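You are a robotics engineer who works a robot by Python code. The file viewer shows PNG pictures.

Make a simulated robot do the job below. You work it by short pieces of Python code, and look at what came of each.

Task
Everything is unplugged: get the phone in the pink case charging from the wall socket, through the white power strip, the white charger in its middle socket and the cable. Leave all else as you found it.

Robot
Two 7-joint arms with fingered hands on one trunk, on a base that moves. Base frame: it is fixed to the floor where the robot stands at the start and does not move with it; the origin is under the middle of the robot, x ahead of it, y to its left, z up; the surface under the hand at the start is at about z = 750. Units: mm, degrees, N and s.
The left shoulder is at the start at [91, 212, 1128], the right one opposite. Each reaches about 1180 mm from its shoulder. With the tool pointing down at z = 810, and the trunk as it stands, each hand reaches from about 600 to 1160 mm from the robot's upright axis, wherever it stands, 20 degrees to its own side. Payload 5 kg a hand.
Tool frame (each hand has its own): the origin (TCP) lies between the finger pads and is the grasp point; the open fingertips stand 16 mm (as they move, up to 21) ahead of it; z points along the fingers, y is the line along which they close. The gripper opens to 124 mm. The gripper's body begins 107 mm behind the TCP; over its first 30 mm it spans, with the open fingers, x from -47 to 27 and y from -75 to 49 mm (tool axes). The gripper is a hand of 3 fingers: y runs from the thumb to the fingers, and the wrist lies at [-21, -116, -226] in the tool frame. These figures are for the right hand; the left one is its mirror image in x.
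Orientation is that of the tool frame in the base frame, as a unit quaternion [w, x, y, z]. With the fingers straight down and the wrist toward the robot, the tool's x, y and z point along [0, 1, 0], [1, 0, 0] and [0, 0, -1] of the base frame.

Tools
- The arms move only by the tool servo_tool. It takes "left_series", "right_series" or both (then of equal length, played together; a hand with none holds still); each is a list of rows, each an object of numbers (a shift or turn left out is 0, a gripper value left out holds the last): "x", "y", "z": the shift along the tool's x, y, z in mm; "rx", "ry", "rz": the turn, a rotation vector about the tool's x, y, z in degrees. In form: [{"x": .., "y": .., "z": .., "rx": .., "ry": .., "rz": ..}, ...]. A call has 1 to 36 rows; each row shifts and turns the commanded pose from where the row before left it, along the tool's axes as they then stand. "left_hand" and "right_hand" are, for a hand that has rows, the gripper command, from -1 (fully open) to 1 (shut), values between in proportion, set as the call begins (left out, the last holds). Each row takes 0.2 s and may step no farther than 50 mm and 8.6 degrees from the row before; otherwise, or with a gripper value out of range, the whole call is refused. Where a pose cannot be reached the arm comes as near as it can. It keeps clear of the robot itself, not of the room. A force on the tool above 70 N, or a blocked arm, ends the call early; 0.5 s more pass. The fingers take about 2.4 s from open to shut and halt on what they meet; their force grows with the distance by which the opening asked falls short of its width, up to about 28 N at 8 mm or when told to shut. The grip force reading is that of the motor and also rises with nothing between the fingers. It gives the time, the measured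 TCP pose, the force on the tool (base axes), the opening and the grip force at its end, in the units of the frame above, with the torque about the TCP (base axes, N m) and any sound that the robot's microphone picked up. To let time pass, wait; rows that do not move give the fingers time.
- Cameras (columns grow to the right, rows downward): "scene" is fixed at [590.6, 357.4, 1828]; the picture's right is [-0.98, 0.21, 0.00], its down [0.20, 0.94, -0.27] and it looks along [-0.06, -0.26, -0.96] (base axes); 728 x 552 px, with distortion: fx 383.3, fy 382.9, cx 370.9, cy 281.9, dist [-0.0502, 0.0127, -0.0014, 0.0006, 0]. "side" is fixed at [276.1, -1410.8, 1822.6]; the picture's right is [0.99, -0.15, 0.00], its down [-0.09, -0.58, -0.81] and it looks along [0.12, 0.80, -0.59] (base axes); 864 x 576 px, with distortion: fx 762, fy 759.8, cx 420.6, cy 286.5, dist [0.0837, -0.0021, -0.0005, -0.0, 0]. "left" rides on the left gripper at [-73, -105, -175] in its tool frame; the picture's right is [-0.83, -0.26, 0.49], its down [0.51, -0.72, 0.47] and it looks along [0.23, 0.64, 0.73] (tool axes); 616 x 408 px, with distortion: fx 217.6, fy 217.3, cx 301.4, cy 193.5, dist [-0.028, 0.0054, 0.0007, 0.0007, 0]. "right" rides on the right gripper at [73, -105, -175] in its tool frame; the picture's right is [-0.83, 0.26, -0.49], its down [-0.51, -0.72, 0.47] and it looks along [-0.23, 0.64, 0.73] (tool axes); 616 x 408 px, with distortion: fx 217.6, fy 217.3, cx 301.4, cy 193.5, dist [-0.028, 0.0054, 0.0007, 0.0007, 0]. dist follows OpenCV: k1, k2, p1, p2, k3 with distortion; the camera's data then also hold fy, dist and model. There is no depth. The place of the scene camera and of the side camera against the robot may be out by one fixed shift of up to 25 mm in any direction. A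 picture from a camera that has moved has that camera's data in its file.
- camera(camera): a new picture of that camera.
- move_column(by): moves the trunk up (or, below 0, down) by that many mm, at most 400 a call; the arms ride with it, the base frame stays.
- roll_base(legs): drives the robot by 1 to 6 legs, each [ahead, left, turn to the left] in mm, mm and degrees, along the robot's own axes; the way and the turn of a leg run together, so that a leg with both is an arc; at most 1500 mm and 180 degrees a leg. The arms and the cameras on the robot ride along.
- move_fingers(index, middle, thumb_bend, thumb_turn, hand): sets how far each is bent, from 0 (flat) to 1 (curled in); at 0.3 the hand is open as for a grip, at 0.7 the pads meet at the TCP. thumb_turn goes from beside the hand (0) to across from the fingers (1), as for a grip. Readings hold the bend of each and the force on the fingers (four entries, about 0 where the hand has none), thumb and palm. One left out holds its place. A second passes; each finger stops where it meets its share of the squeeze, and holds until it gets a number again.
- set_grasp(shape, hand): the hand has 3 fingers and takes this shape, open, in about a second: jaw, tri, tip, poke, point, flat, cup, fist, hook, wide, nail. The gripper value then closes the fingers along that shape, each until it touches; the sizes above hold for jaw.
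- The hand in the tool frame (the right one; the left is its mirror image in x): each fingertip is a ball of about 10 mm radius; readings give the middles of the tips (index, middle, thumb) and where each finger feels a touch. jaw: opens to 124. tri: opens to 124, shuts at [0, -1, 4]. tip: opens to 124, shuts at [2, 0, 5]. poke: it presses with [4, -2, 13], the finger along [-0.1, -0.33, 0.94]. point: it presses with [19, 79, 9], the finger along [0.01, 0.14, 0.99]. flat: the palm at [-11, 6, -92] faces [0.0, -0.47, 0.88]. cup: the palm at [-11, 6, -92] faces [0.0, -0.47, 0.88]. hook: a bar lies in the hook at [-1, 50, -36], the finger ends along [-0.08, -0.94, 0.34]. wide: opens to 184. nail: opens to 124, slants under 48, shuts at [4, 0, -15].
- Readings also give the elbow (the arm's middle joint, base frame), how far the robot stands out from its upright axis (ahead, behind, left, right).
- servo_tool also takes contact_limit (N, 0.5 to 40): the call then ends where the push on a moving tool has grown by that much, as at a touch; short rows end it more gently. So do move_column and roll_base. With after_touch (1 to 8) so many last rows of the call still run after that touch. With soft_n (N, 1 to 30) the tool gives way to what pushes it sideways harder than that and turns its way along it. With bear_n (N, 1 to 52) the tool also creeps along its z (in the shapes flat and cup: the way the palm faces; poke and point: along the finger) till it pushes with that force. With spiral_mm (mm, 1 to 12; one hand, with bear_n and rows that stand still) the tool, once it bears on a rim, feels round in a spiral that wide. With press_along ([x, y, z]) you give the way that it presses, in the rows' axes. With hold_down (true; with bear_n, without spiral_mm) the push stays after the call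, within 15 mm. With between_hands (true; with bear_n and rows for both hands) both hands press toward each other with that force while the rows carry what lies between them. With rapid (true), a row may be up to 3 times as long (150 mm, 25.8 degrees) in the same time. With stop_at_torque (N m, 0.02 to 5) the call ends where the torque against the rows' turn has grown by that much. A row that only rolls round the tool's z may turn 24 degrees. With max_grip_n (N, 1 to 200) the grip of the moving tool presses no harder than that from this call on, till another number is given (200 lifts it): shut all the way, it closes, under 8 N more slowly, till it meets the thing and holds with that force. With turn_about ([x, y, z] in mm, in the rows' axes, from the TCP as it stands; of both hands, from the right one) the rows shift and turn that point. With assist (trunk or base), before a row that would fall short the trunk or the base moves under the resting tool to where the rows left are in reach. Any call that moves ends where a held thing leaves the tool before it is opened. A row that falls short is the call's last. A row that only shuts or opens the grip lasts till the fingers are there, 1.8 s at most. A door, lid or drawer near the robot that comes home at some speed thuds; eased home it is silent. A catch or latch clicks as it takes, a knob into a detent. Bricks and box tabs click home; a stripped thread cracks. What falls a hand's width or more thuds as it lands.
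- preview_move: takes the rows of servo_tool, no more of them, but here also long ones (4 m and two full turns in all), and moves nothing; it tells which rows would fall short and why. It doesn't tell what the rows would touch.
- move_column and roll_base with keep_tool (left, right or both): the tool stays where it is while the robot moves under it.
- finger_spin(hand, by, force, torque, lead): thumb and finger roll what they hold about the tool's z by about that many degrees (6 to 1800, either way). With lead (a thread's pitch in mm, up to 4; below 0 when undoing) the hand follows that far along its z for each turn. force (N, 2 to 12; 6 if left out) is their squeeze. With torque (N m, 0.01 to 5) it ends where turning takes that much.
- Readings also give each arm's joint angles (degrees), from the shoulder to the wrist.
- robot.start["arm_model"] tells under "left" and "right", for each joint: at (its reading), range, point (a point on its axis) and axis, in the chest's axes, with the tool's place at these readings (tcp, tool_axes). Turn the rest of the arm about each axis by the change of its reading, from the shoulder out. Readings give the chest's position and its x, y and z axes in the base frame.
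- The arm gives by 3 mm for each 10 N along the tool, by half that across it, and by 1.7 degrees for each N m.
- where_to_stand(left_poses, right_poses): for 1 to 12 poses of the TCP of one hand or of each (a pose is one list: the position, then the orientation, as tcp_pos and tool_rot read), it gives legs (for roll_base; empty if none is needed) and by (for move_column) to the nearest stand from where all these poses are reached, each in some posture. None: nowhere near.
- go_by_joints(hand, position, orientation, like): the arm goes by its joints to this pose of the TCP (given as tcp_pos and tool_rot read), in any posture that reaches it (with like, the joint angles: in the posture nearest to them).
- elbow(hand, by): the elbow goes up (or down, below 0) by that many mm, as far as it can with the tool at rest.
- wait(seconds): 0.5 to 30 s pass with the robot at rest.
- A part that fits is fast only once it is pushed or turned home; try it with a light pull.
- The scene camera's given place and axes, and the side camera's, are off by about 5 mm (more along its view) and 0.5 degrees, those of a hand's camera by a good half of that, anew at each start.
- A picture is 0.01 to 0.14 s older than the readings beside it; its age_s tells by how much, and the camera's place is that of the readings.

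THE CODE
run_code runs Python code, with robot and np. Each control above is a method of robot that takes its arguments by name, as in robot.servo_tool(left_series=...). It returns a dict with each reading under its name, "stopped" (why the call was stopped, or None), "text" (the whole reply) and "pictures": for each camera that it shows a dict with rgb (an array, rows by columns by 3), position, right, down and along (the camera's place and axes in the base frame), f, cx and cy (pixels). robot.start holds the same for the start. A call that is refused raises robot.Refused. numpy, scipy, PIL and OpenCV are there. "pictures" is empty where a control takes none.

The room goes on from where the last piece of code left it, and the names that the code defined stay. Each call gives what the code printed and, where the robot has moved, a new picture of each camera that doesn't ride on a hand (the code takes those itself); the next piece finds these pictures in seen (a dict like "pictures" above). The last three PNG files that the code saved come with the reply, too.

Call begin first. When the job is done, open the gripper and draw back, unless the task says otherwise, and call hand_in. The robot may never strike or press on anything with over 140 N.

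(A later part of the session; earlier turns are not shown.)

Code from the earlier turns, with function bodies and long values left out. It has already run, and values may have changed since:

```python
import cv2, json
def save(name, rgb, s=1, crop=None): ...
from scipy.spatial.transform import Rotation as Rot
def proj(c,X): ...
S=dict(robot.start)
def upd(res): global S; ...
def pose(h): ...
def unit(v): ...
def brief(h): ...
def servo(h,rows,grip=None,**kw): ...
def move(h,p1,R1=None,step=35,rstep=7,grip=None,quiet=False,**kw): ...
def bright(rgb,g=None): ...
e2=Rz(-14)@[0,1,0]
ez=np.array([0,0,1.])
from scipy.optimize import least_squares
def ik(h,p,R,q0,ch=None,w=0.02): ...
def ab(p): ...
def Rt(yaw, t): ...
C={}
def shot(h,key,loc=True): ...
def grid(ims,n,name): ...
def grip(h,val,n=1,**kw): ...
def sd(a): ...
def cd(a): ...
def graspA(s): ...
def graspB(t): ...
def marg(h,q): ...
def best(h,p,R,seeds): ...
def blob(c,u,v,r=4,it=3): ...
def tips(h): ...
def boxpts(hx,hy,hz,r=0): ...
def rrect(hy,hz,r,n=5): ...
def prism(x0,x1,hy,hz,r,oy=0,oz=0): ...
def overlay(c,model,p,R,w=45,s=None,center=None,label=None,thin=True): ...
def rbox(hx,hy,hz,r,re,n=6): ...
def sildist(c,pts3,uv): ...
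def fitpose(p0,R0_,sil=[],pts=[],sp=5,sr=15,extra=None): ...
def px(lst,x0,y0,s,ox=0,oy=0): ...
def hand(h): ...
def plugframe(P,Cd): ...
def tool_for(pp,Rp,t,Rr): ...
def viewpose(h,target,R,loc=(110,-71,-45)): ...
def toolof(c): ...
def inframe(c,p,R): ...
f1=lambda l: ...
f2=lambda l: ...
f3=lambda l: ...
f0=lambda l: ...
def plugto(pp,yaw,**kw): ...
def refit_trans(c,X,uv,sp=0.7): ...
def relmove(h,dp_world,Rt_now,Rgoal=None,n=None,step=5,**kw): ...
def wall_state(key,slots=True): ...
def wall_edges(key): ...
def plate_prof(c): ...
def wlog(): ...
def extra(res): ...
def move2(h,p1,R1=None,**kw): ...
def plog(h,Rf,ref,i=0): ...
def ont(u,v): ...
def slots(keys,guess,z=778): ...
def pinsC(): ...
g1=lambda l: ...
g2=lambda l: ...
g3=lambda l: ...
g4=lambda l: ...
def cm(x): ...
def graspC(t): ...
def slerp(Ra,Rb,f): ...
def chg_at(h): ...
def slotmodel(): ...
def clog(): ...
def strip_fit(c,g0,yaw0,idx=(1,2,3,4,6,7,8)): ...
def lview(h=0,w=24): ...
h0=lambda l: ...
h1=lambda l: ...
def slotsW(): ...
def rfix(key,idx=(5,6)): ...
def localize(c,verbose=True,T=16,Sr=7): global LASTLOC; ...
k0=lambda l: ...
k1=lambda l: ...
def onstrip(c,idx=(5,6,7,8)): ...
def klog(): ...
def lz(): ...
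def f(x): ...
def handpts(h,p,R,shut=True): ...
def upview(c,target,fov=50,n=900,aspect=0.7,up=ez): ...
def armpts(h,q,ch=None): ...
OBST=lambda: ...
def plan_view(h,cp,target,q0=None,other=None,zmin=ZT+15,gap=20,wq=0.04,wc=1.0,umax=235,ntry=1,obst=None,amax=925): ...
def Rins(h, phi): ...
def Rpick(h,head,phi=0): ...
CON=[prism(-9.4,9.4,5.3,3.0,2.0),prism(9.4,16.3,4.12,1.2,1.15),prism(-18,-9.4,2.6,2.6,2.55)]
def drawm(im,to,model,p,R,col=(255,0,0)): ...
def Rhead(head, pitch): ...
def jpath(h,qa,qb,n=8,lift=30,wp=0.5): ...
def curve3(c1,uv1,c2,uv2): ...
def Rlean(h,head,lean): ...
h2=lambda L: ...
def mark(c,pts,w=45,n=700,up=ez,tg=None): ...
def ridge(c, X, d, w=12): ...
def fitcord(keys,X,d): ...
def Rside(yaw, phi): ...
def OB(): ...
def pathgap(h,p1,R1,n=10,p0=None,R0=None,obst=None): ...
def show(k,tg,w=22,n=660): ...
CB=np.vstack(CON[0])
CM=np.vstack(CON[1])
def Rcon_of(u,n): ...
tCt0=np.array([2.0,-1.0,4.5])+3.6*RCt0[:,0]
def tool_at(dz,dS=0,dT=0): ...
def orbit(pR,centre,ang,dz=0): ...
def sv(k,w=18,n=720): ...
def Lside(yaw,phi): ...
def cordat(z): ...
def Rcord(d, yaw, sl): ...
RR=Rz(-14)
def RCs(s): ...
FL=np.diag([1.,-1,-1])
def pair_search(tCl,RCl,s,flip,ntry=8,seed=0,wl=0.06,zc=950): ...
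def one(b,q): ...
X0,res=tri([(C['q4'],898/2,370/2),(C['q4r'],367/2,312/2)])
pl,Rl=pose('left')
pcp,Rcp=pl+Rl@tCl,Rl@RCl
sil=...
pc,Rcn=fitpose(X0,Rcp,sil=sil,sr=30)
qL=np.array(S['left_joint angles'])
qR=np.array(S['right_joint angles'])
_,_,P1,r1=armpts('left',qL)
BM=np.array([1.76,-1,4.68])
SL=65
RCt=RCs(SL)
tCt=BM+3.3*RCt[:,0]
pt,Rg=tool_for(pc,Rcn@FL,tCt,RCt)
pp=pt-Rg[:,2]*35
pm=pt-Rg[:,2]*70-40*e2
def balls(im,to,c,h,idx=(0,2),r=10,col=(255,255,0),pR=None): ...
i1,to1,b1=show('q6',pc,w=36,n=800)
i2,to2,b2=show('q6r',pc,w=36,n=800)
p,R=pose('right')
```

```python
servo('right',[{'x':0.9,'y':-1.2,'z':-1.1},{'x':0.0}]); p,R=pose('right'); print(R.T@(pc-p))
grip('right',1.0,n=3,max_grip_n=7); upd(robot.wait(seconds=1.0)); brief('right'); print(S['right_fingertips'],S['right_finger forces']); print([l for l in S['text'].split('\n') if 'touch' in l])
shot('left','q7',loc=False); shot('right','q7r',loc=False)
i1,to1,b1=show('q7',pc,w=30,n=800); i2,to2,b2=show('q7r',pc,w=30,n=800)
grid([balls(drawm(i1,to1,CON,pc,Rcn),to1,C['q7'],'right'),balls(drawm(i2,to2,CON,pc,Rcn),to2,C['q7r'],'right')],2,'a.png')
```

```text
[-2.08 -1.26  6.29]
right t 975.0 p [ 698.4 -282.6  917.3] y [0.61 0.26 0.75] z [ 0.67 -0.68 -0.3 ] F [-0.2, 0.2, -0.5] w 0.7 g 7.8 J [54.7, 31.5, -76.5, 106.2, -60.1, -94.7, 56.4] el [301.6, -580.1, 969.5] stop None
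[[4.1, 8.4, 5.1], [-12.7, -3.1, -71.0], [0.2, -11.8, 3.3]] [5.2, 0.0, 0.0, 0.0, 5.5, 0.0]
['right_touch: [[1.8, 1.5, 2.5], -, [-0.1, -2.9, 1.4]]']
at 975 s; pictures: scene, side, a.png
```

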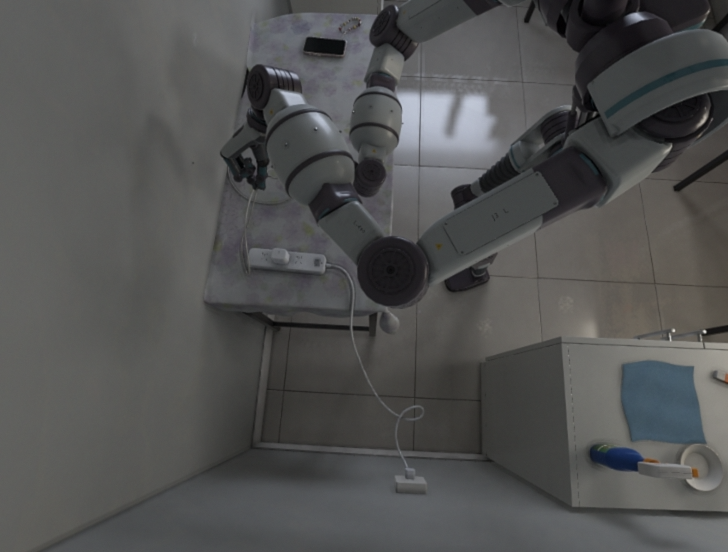

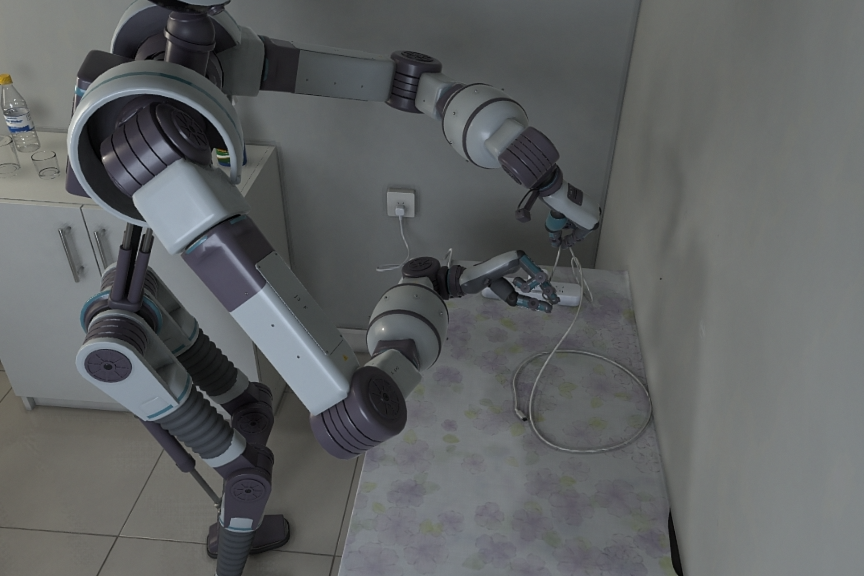

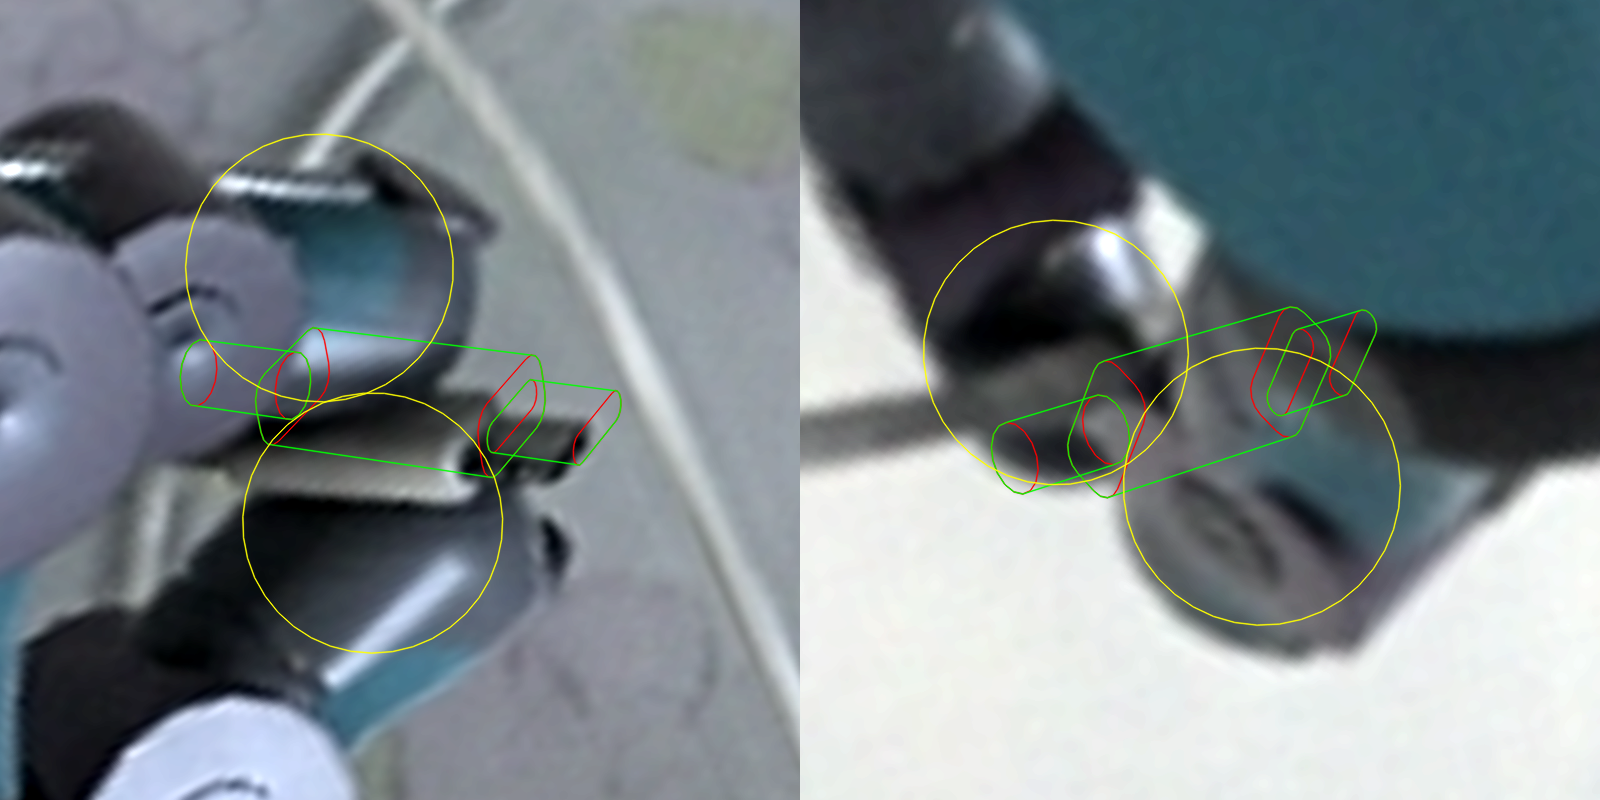

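```python
i1,to1,b1=show('q7',pc,w=20,n=900); i2,to2,b2=show('q7r',pc,w=20,n=900)
grid([i1,i2],2,'a.png')
```

```text
at 975 s; pictures: a.png
```

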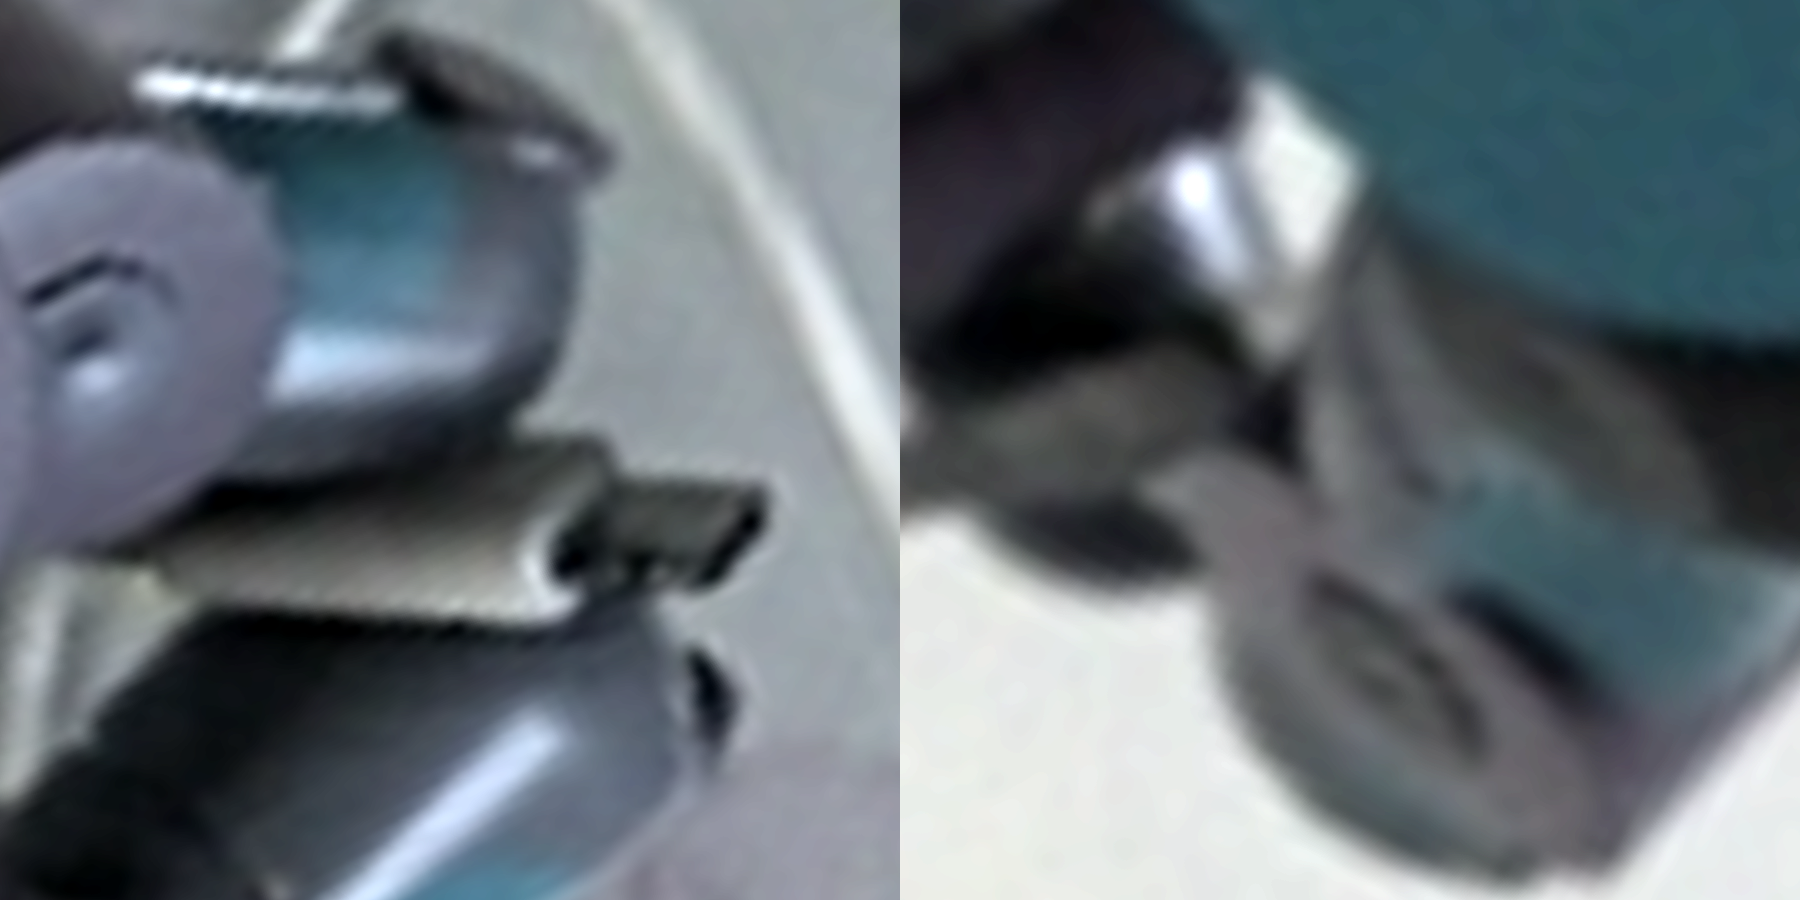

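```python
p,R=pose('right')
def fitheld(sil,t0,Rr0,pR,ycon=None,sp=5,sr=15,pts=[]):
    p,R=pR
    def pr(x): return t0+x[:3],Rr0@Rot.from_rotvec(np.radians(x[3:6])).as_matrix()
    def f(x):
        t,Rr=pr(x); P=p+R@t; Q=R@Rr; r=[]
        for c,M,uv in sil: r.append(sildist(c,M@Q.T+P,np.atleast_2d(uv))/0.4)
        for c,m,uv in pts: r.append((proj(c,Q@np.array(m,float)+P)-uv)/0.4)
        if ycon is not None: r.append([np.dot(ycon-t,Rr[:,2])/0.5])
        r.append(x[:3]/sp); r.append(x[3:6]/np.array(sr)); return np.concatenate(r)
    s=least_squares(f,np.zeros(6),loss='soft_l1'); cov=np.linalg.inv(s.jac.T@s.jac); t,Rr=pr(s.x)
    print('t',t,'rot',s.x[3:],'sd',np.sqrt(np.diag(cov)),'rms',np.sqrt(np.mean(s.fun**2)).round(2),'u',Rr[:,0],'n',Rr[:,2]); return t,Rr
sil=[(C['q7'],CB,b1([(600,440),(525,432),(555,625),(400,612),(220,596)])),(C['q7'],CM,b1([(760,488),(765,520),(718,585),(640,480),(640,585)]))]
t1,Rr1=fitheld(sil,tCt,RCt,(p,R),ycon=np.array([0.9,-0.7,2]))
print('contact in con frame',Rr1.T@(np.array([0.9,-0.7,2])-t1))
for i in (0,2): print('ball in con',Rr1.T@(np.array(S['right_fingertips'][i])-t1))
grid([balls(drawm(i1,to1,CON,p+R@t1,R@Rr1),to1,C['q7'],'right'),balls(drawm(i2,to2,CON,p+R@t1,R@Rr1),to2,C['q7r'],'right')],2,'a.png')
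```

```text
t [-6.45  0.44 -0.84] rot [-13.     0.04  -7.68] sd [1.64 1.11 1.16 2.85 2.08 4.46] rms 0.57 u [-0.84 -0.01  0.54] n [-0.11 -0.97 -0.2 ]
contact in con frame [-4.64 -6.46 -0.25]
ball in con [ -5.8   -8.65 -10.07]
ball in con [-3.19 -9.65 10.39]
at 975 s; pictures: a.png
```

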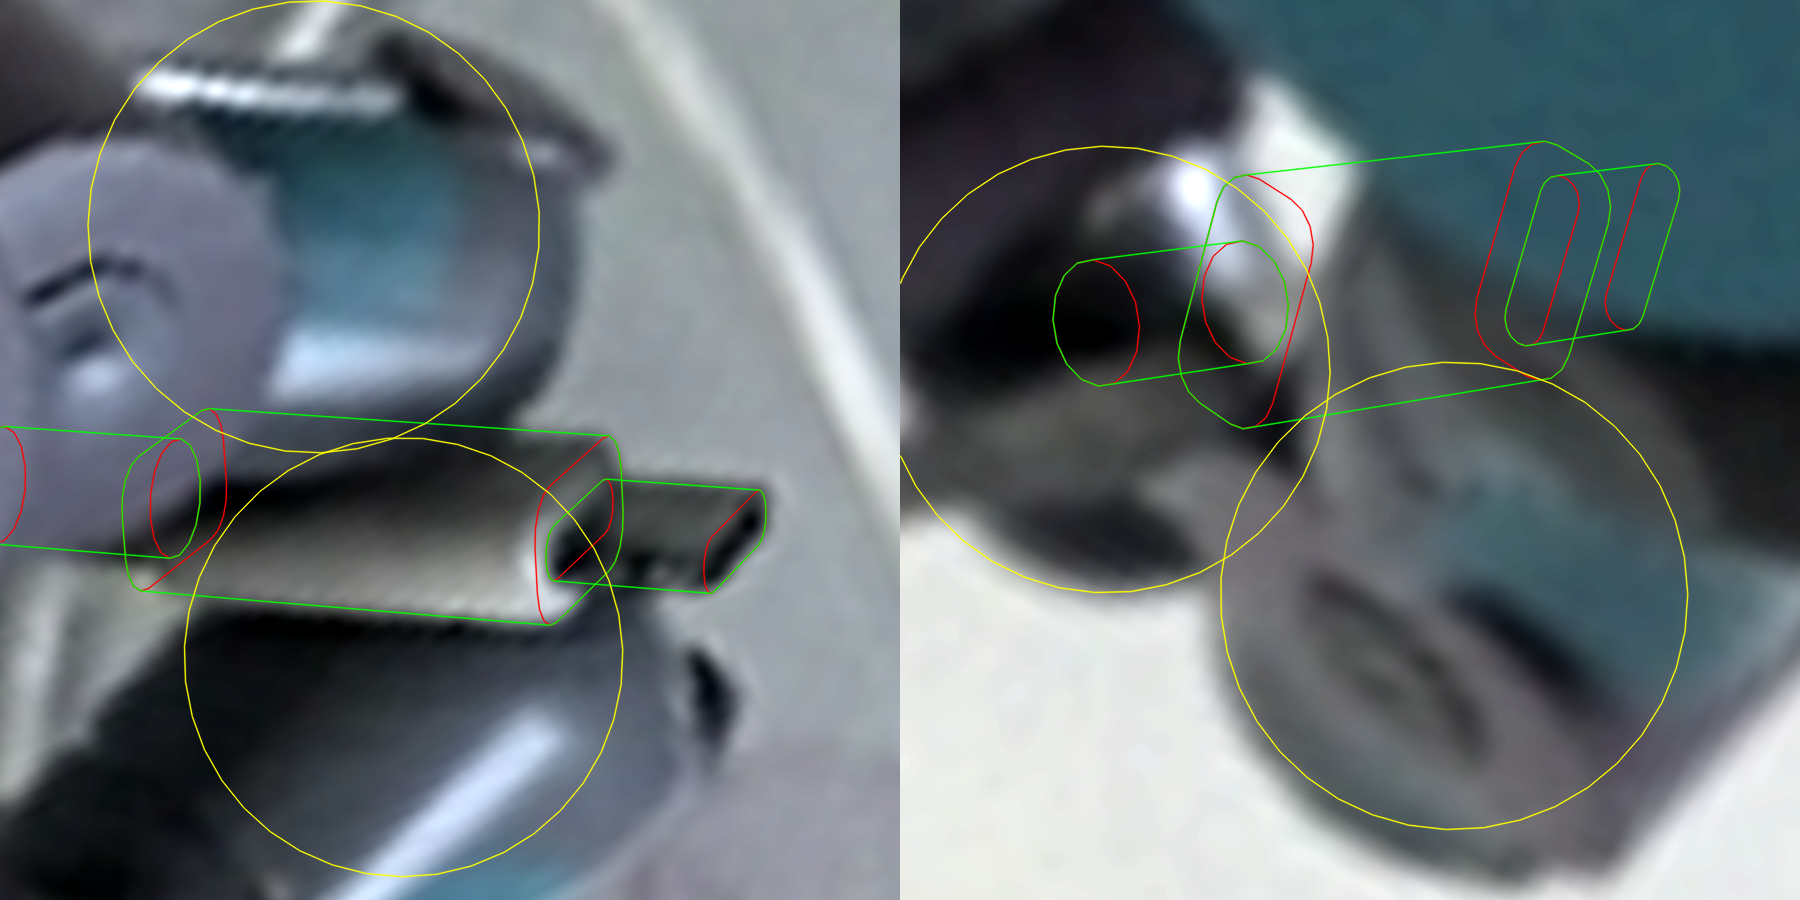

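```python
print([ [r_.shape for r_ in part] for part in CON]); CR=np.vstack(CON[2]); print(CR.min(0),CR.max(0))
off=np.array([-40,-18])
sil=[(C['q7'],CB,b1(np.array([(600,440),(525,432),(555,625),(400,612),(220,596)])+off)),(C['q7'],CM,b1(np.array([(760,488),(765,520),(718,585),(640,480),(640,585)])+off)),
     (C['q7r'],CR,b2([(180,370),(270,340),(170,505)]))]
t1,Rr1=fitheld(sil,tCt,RCt,(p,R),ycon=np.array([0.9,-0.7,2]))
print('contact in con frame',Rr1.T@(np.array([0.9,-0.7,2])-t1))
for i in (0,2): print('ball in con',Rr1.T@(np.array(S['right_fingertips'][i])-t1))
grid([balls(drawm(i1,to1,CON,p+R@t1,R@Rr1),to1,C['q7'],'right'),balls(drawm(i2,to2,CON,p+R@t1,R@Rr1),to2,C['q7r'],'right')],2,'a.png')
```

```text
[[(20, 3), (20, 3)], [(20, 3), (20, 3)], [(20, 3), (20, 3)]]
[-18.   -2.6  -2.6] [-9.4  2.6  2.6]
t [-2.91 -0.62  0.29] rot [-10.85   2.48  -2.02] sd [0.95 0.48 0.37 2.76 1.64 3.03] rms 0.55 u [-0.89  0.04  0.46] n [-0.12 -0.98 -0.15]
contact in con frame [-2.61 -3.21 -0.64]
ball in con [ -3.67  -5.62 -10.42]
ball in con [-1.83 -6.13 10.14]
at 975 s; pictures: a.png
```

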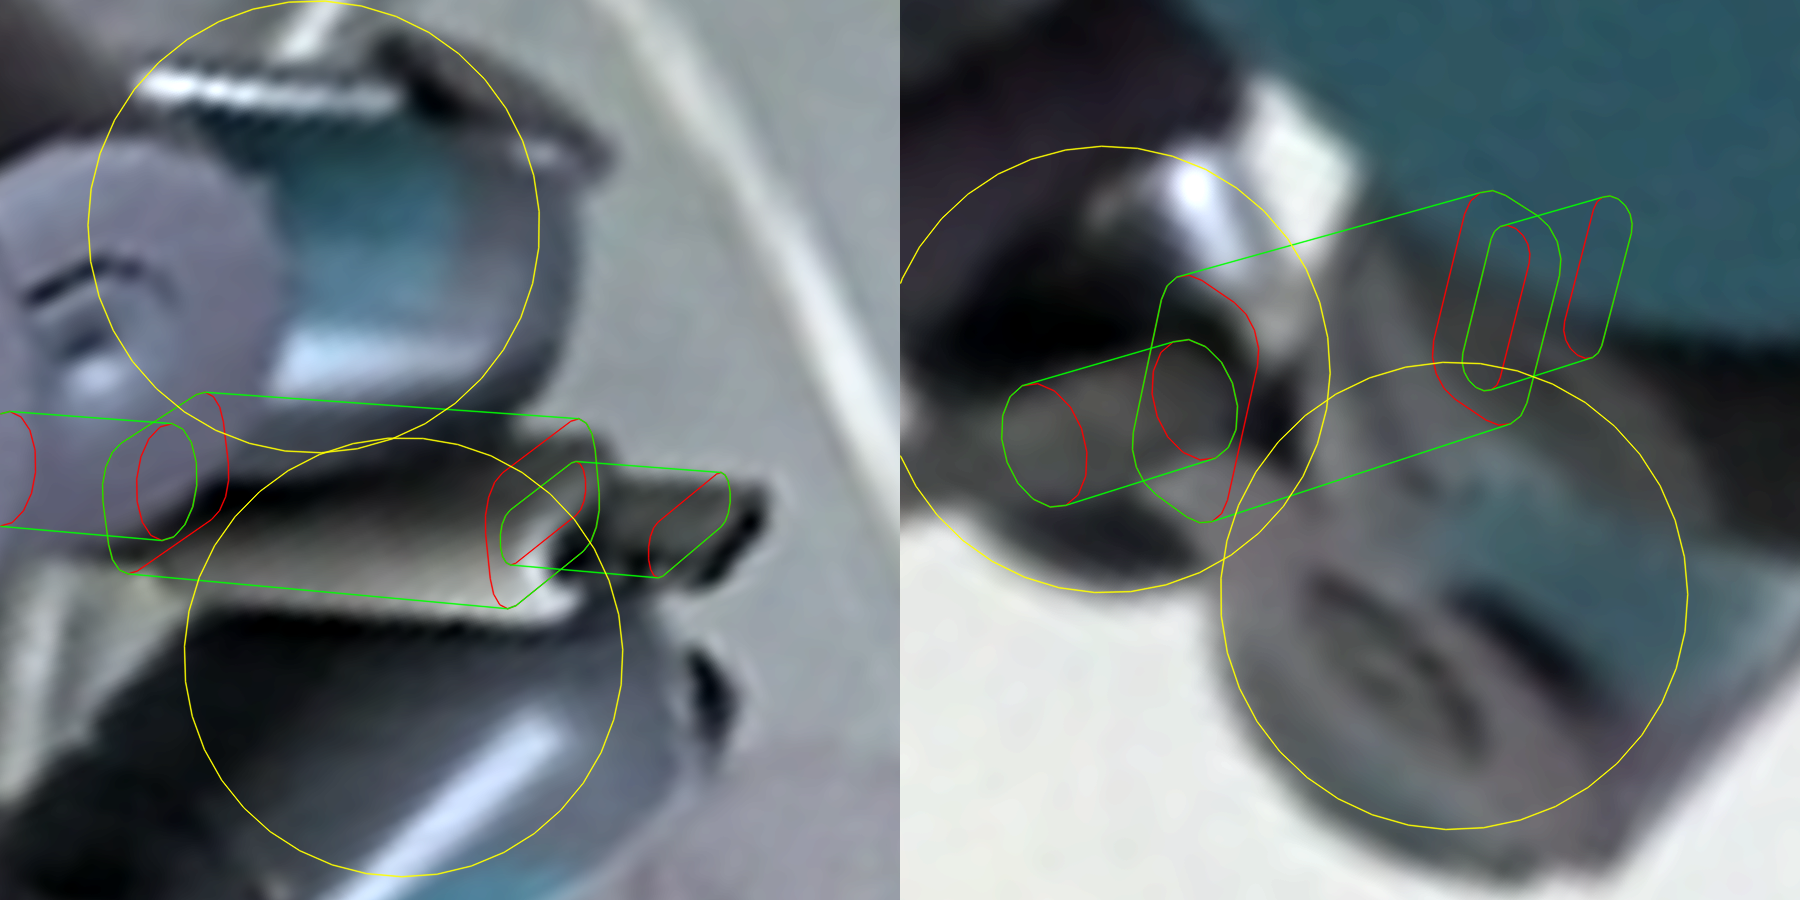

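```python
grip('right',0.62,n=2); upd(robot.wait(seconds=2.0)); brief('right'); print(S['right_fingertips'])
shot('left','q8',loc=False); shot('right','q8r',loc=False)
i1,to1,b1=show('q8',pc,w=26,n=900); i2,to2,b2=show('q8r',pc,w=26,n=900)
grid([balls(drawm(i1,to1,CON,pc,Rcn),to1,C['q8'],'right'),balls(drawm(i2,to2,CON,pc,Rcn),to2,C['q8r'],'right')],2,'a.png')
p,R=pose('right'); print(R.T@(pc-p))
```

```text
right t 978.7 p [ 698.4 -282.6  917.3] y [0.61 0.26 0.75] z [ 0.67 -0.68 -0.3 ] F [-0.5, 0.1, -0.9] w 23.3 g 0.1 J [54.7, 31.5, -76.5, 106.2, -60.1, -94.7, 56.4] el [301.6, -580.1, 969.5] stop None
[[2.3, 21.2, 6.3], [-13.3, -5.1, -57.5], [0.0, -23.1, 3.4]]
[-2.12 -1.33  6.22]
at 979 s; pictures: scene, side, a.png
```

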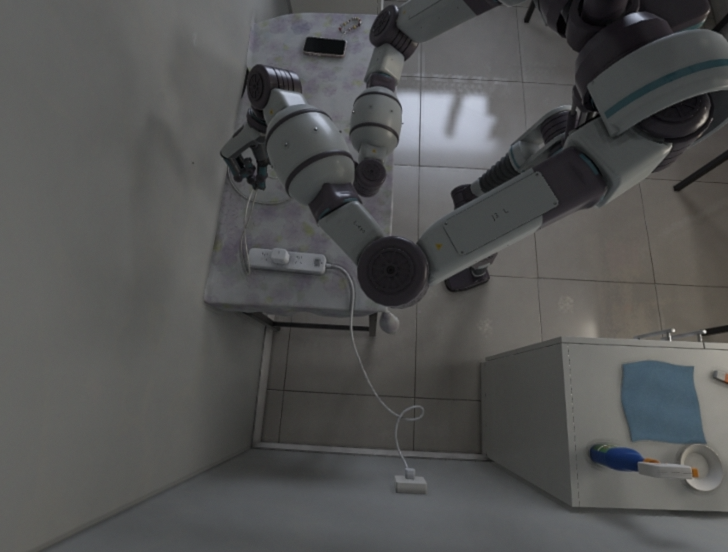

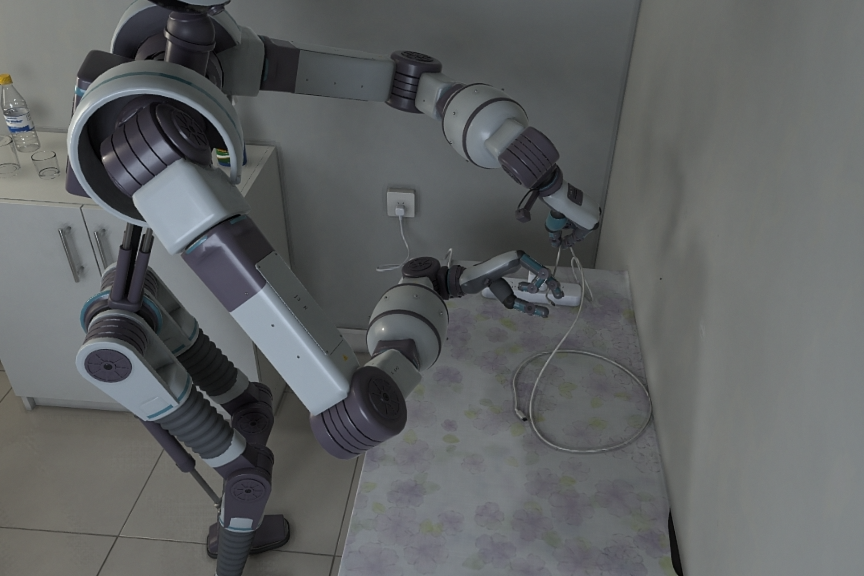

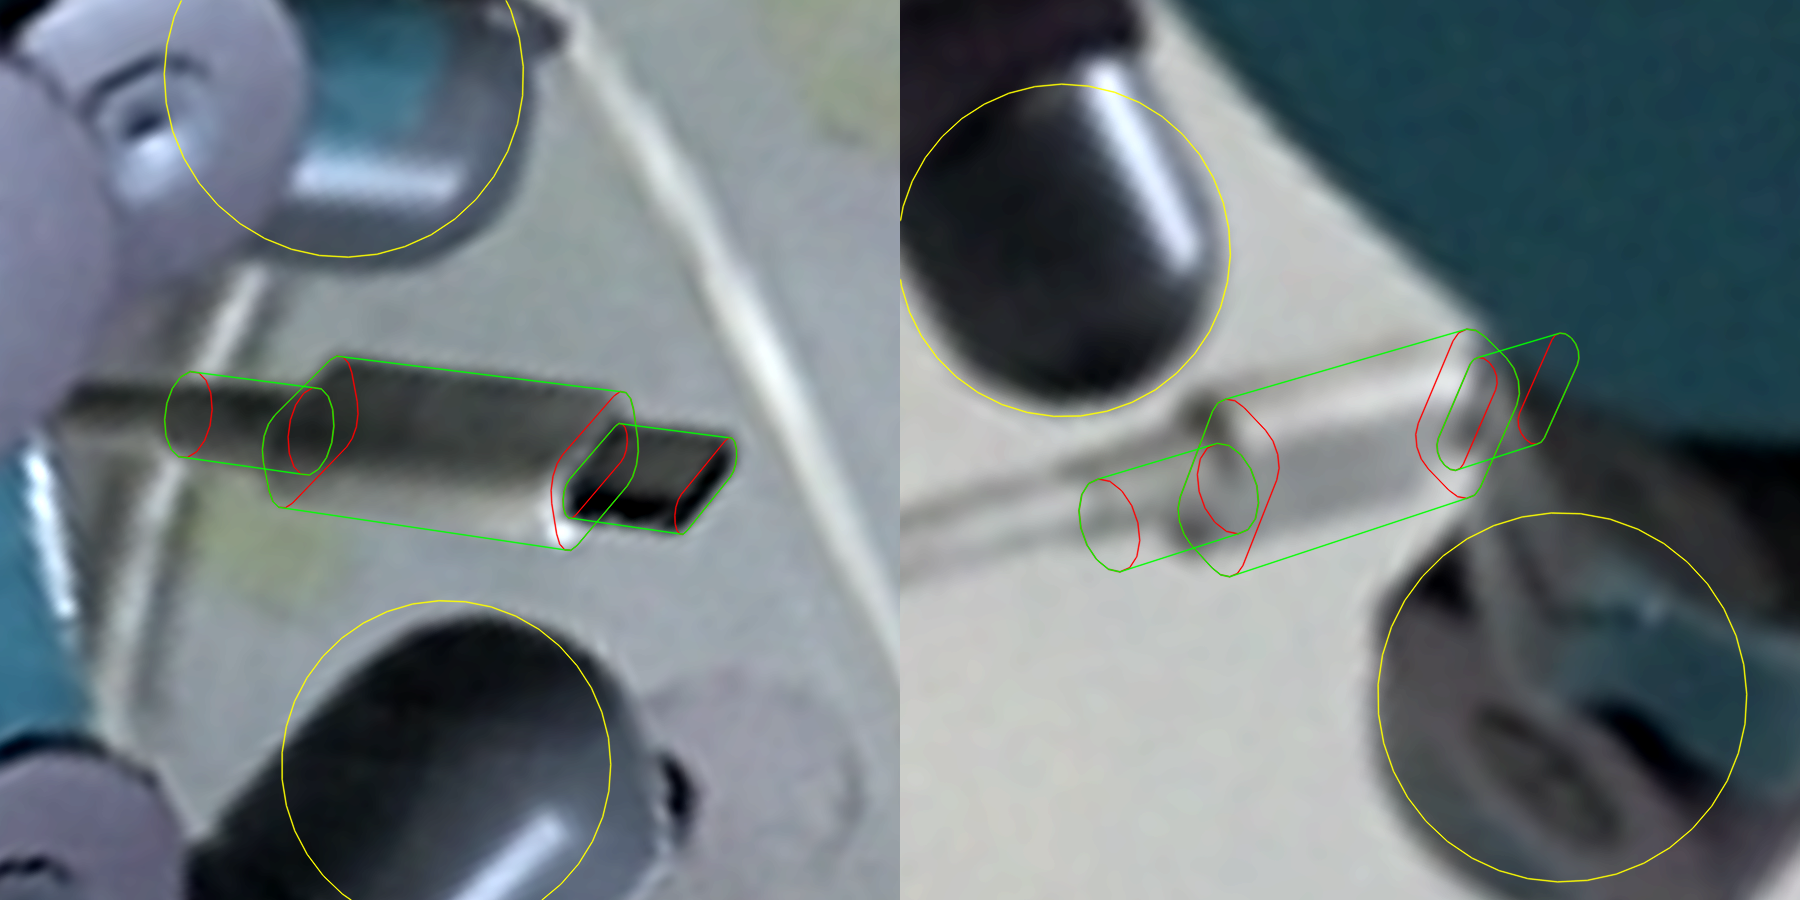

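```python
def touch(h): return [l for l in S['text'].split('\n') if l.startswith(h+'_touch')]
d=2.6*RCt[:,1]-1.0*RCt[:,0]; print(d)
servo('right',[{'x':float(d[0]),'z':float(d[2])},{'x':0.0}]); p,R=pose('right'); print(R.T@(pc-p))
grip('right',1.0,n=3,max_grip_n=7); upd(robot.wait(seconds=1.0)); brief('right'); print(S['right_fingertips'],S['right_finger forces'],touch('right'))
shot('left','q9',loc=False); shot('right','q9r',loc=False)
i1,to1,b1=show('q9',pc,w=20,n=900); i2,to2,b2=show('q9r',pc,w=20,n=900)
grid([balls(drawm(i1,to1,CON,pc,Rcn),to1,C['q9'],'right'),balls(drawm(i2,to2,CON,pc,Rcn),to2,C['q9r'],'right')],2,'a.png')
```

```text
[-0.19  0.   -2.78]
[-3.11 -0.51  8.2 ]
right t 982.4 p [ 697.1 -280.9  916.8] y [0.61 0.26 0.75] z [ 0.67 -0.68 -0.3 ] F [-0.1, -0.4, 0.6] w 2.3 g 7.2 J [54.6, 31.3, -76.5, 106.3, -60.3, -94.9, 56.2] el [299.6, -580.4, 970.7] stop None
[[4.4, 6.9, 5.2], [-13.1, -4.4, -71.1], [0.5, -13.7, 2.2]] [5.6, 0.0, 0.0, 0.0, 5.4, 0.0] ['right_touch: [[2.5, -1.8, 3.8], -, [1.0, -6.8, 3.6]]']
at 983 s; pictures: scene, side, a.png
```

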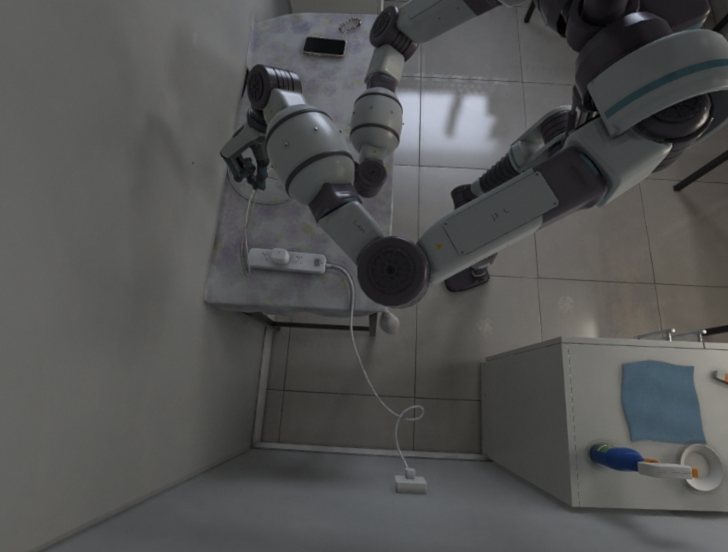

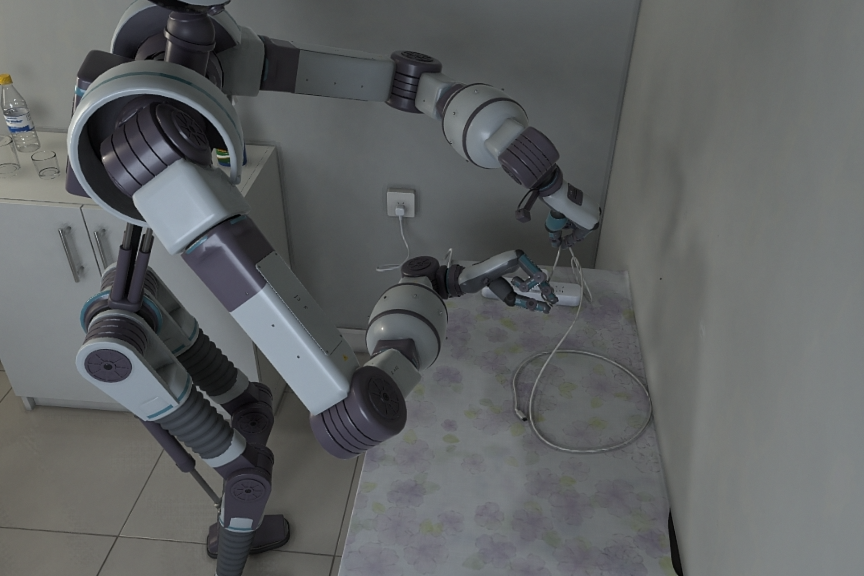

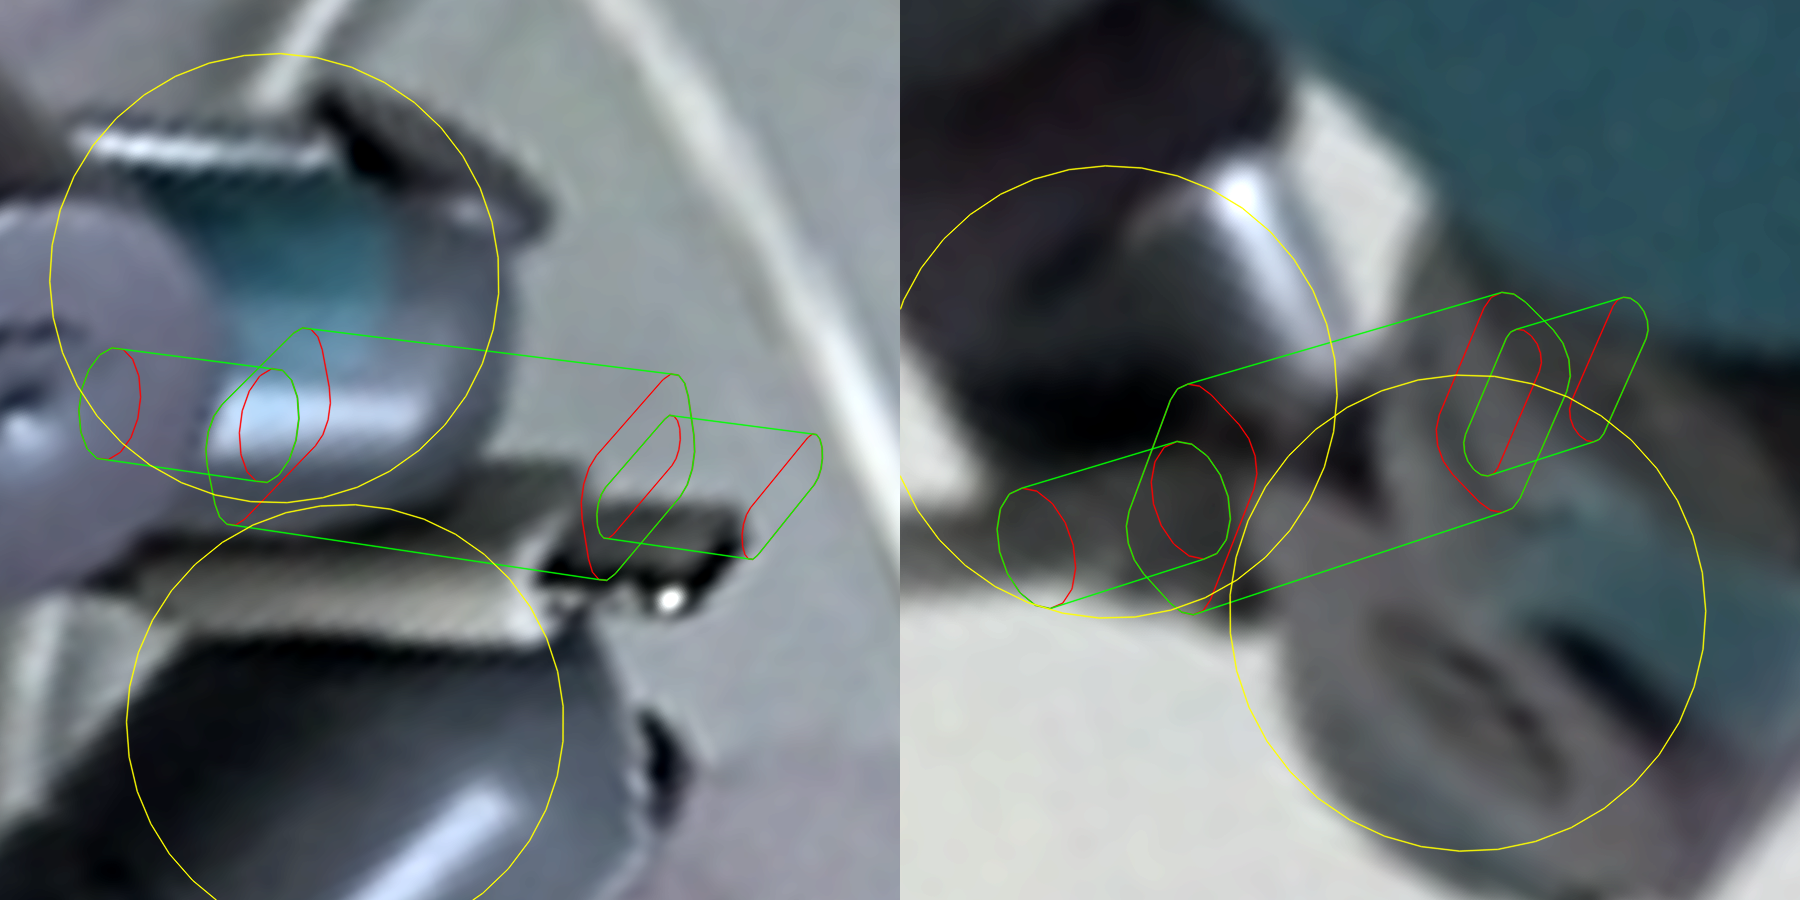

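```python
p,R=pose('right'); off=np.array([-20,-18]); yc=np.array([1.75,-4.3,3.7])
sil=[(C['q9'],CB,b1(np.array([(570,463),(495,460),(525,646),(400,640),(200,630)])+off)),(C['q9'],CM,b1(np.array([(735,503),(738,545),(690,612),(620,500),(620,610)])+off)),
     (C['q9r'],CR,b2([(200,455),(280,440),(190,590)]))]
t1,Rr1=fitheld(sil,tCt+[0,-3,0],RCt,(p,R),ycon=yc)
print('contact in con frame',Rr1.T@(yc-t1))
for i in (0,2): print('ball in con',Rr1.T@(np.array(S['right_fingertips'][i])-t1))
grid([drawm(i1,to1,CON,p+R@t1,R@Rr1),drawm(i2,to2,CON,p+R@t1,R@Rr1)],2,'a.png')
```

```text
t [-0.04 -3.77  3.84] rot [-10.61   1.66  -8.8 ] sd [0.73 0.44 0.37 2.29 1.57 3.19] rms 0.39 u [-0.83  0.01  0.56] n [-0.12 -0.98 -0.15]
contact in con frame [-1.57 -0.97  0.33]
ball in con [ -2.77  -1.56 -11.2 ]
ball in con [-1.51 -0.8   9.93]
at 983 s; pictures: a.png
```

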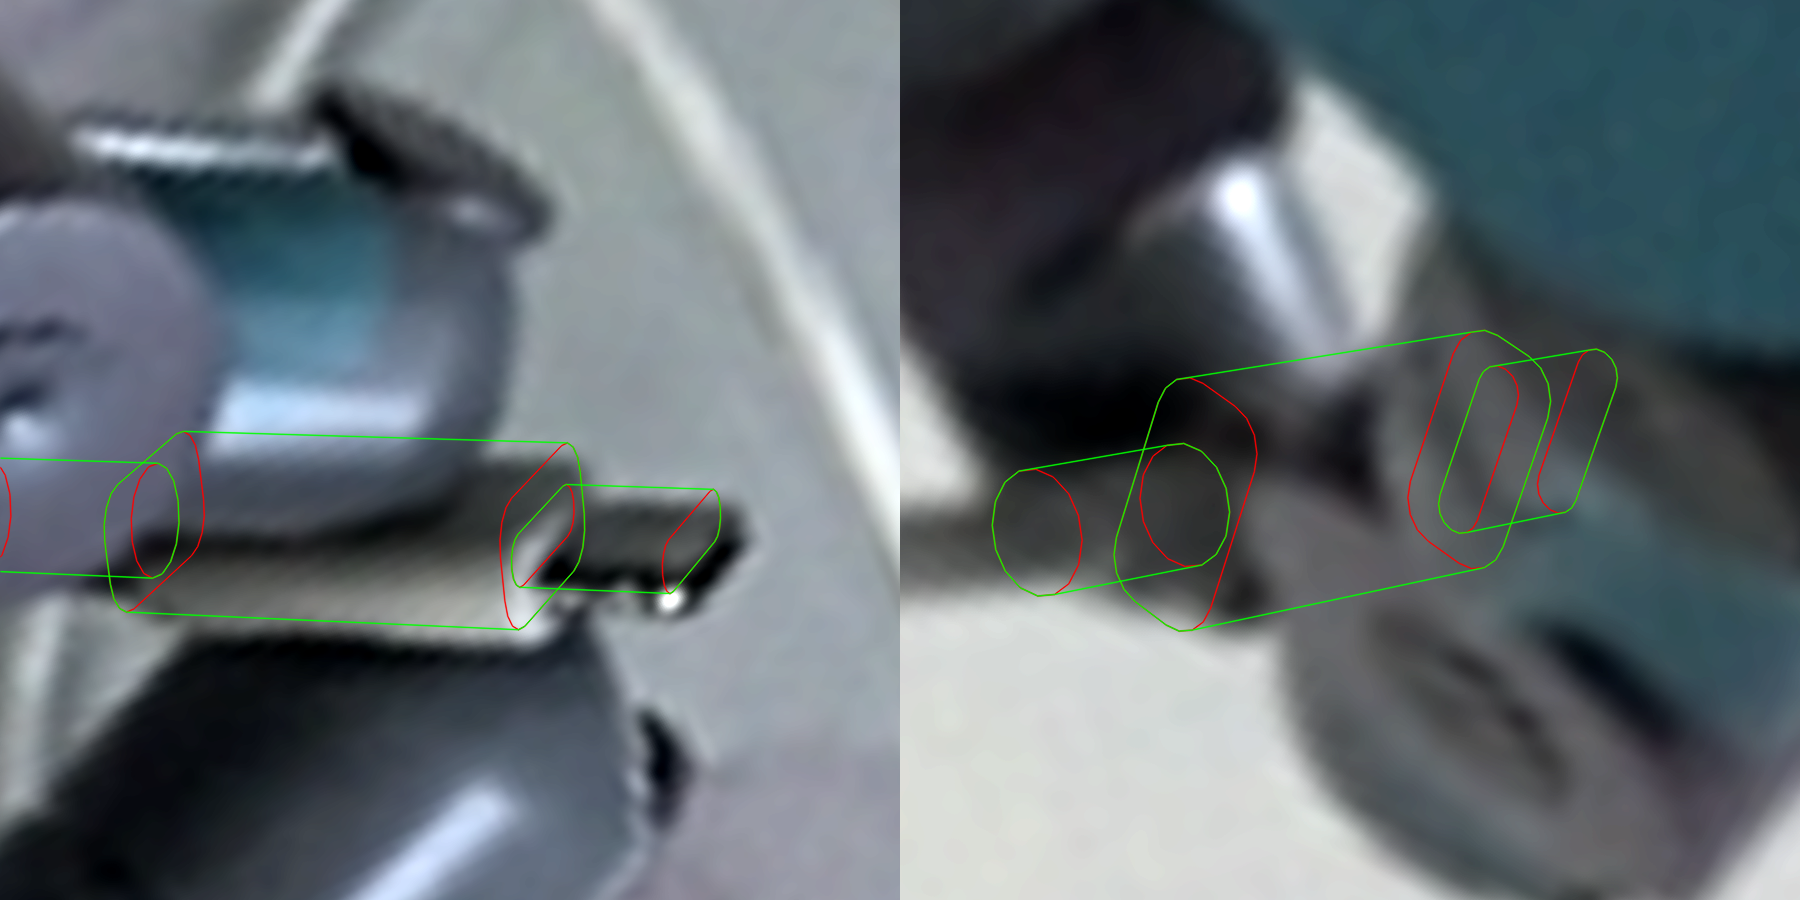

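```python
tCt,RCt=t1,Rr1
grip('right',1.0,n=2,max_grip_n=11); upd(robot.wait(seconds=1.0)); print(S['right_width'],S['right_gripper_force'],S['right_fingertips'],S['right_finger forces'],touch('right'))
shot('left','q10',loc=False)
grip('left',0.45,n=2); upd(robot.wait(seconds=1.0))
pl,Rl=pose('left'); move('left',pl+35*ez+25*e2,Rl,step=15); upd(robot.wait(seconds=1.0))
print(S['right_width'],S['right_gripper_force'],S['right_fingertips'],S['right_finger forces'],touch('right'))
c=shot('left','q11',loc=False); cr=shot('right','q11r',loc=False)
save('a.png',bright(c['rgb']),2); save('b.png',bright(cr['rgb']),2)
grid([show('q9',pc,w=20,n=600)[0],show('q10',pc,w=20,n=600)[0],show('q11',pc,w=20,n=600)[0]],3,'c.png')
```

```text
2.6 10.9 [[4.4, 6.9, 5.2], [-13.2, -3.2, -70.7], [0.7, -12.9, 2.9]] [9.6, 0.0, 0.0, 0.1, 9.4, 0.0] ['right_touch: [[2.7, -0.1, 3.6], -, [0.8, -5.9, 3.7]]']
left t 990.9 p [ 753.8 -151.3 1019. ] y [ 0.97 -0.2  -0.11] z [-0.01  0.45 -0.89] F [-0.4, 0.0, 0.4] w 35.3 g 0.1 J [95.6, 21.1, -81.2, 96.9, 38.8, -98.3, 47.5] el [497.2, 204.4, 1209.0] stop None
   err [-1.05  1.24 -0.8 ] 0.16
0.2 11.0 [[3.9, 5.6, 5.2], [-13.2, -3.2, -70.7], [-0.1, -13.5, 3.2]] [9.7, 0.0, 0.0, 0.0, 9.8, 0.1] ['right_touch: [[2.8, -0.2, 3.6], -, [2.4, -6.3, 4.3]]']
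at 992 s; pictures: scene, side, a.png, b.png, c.png
```

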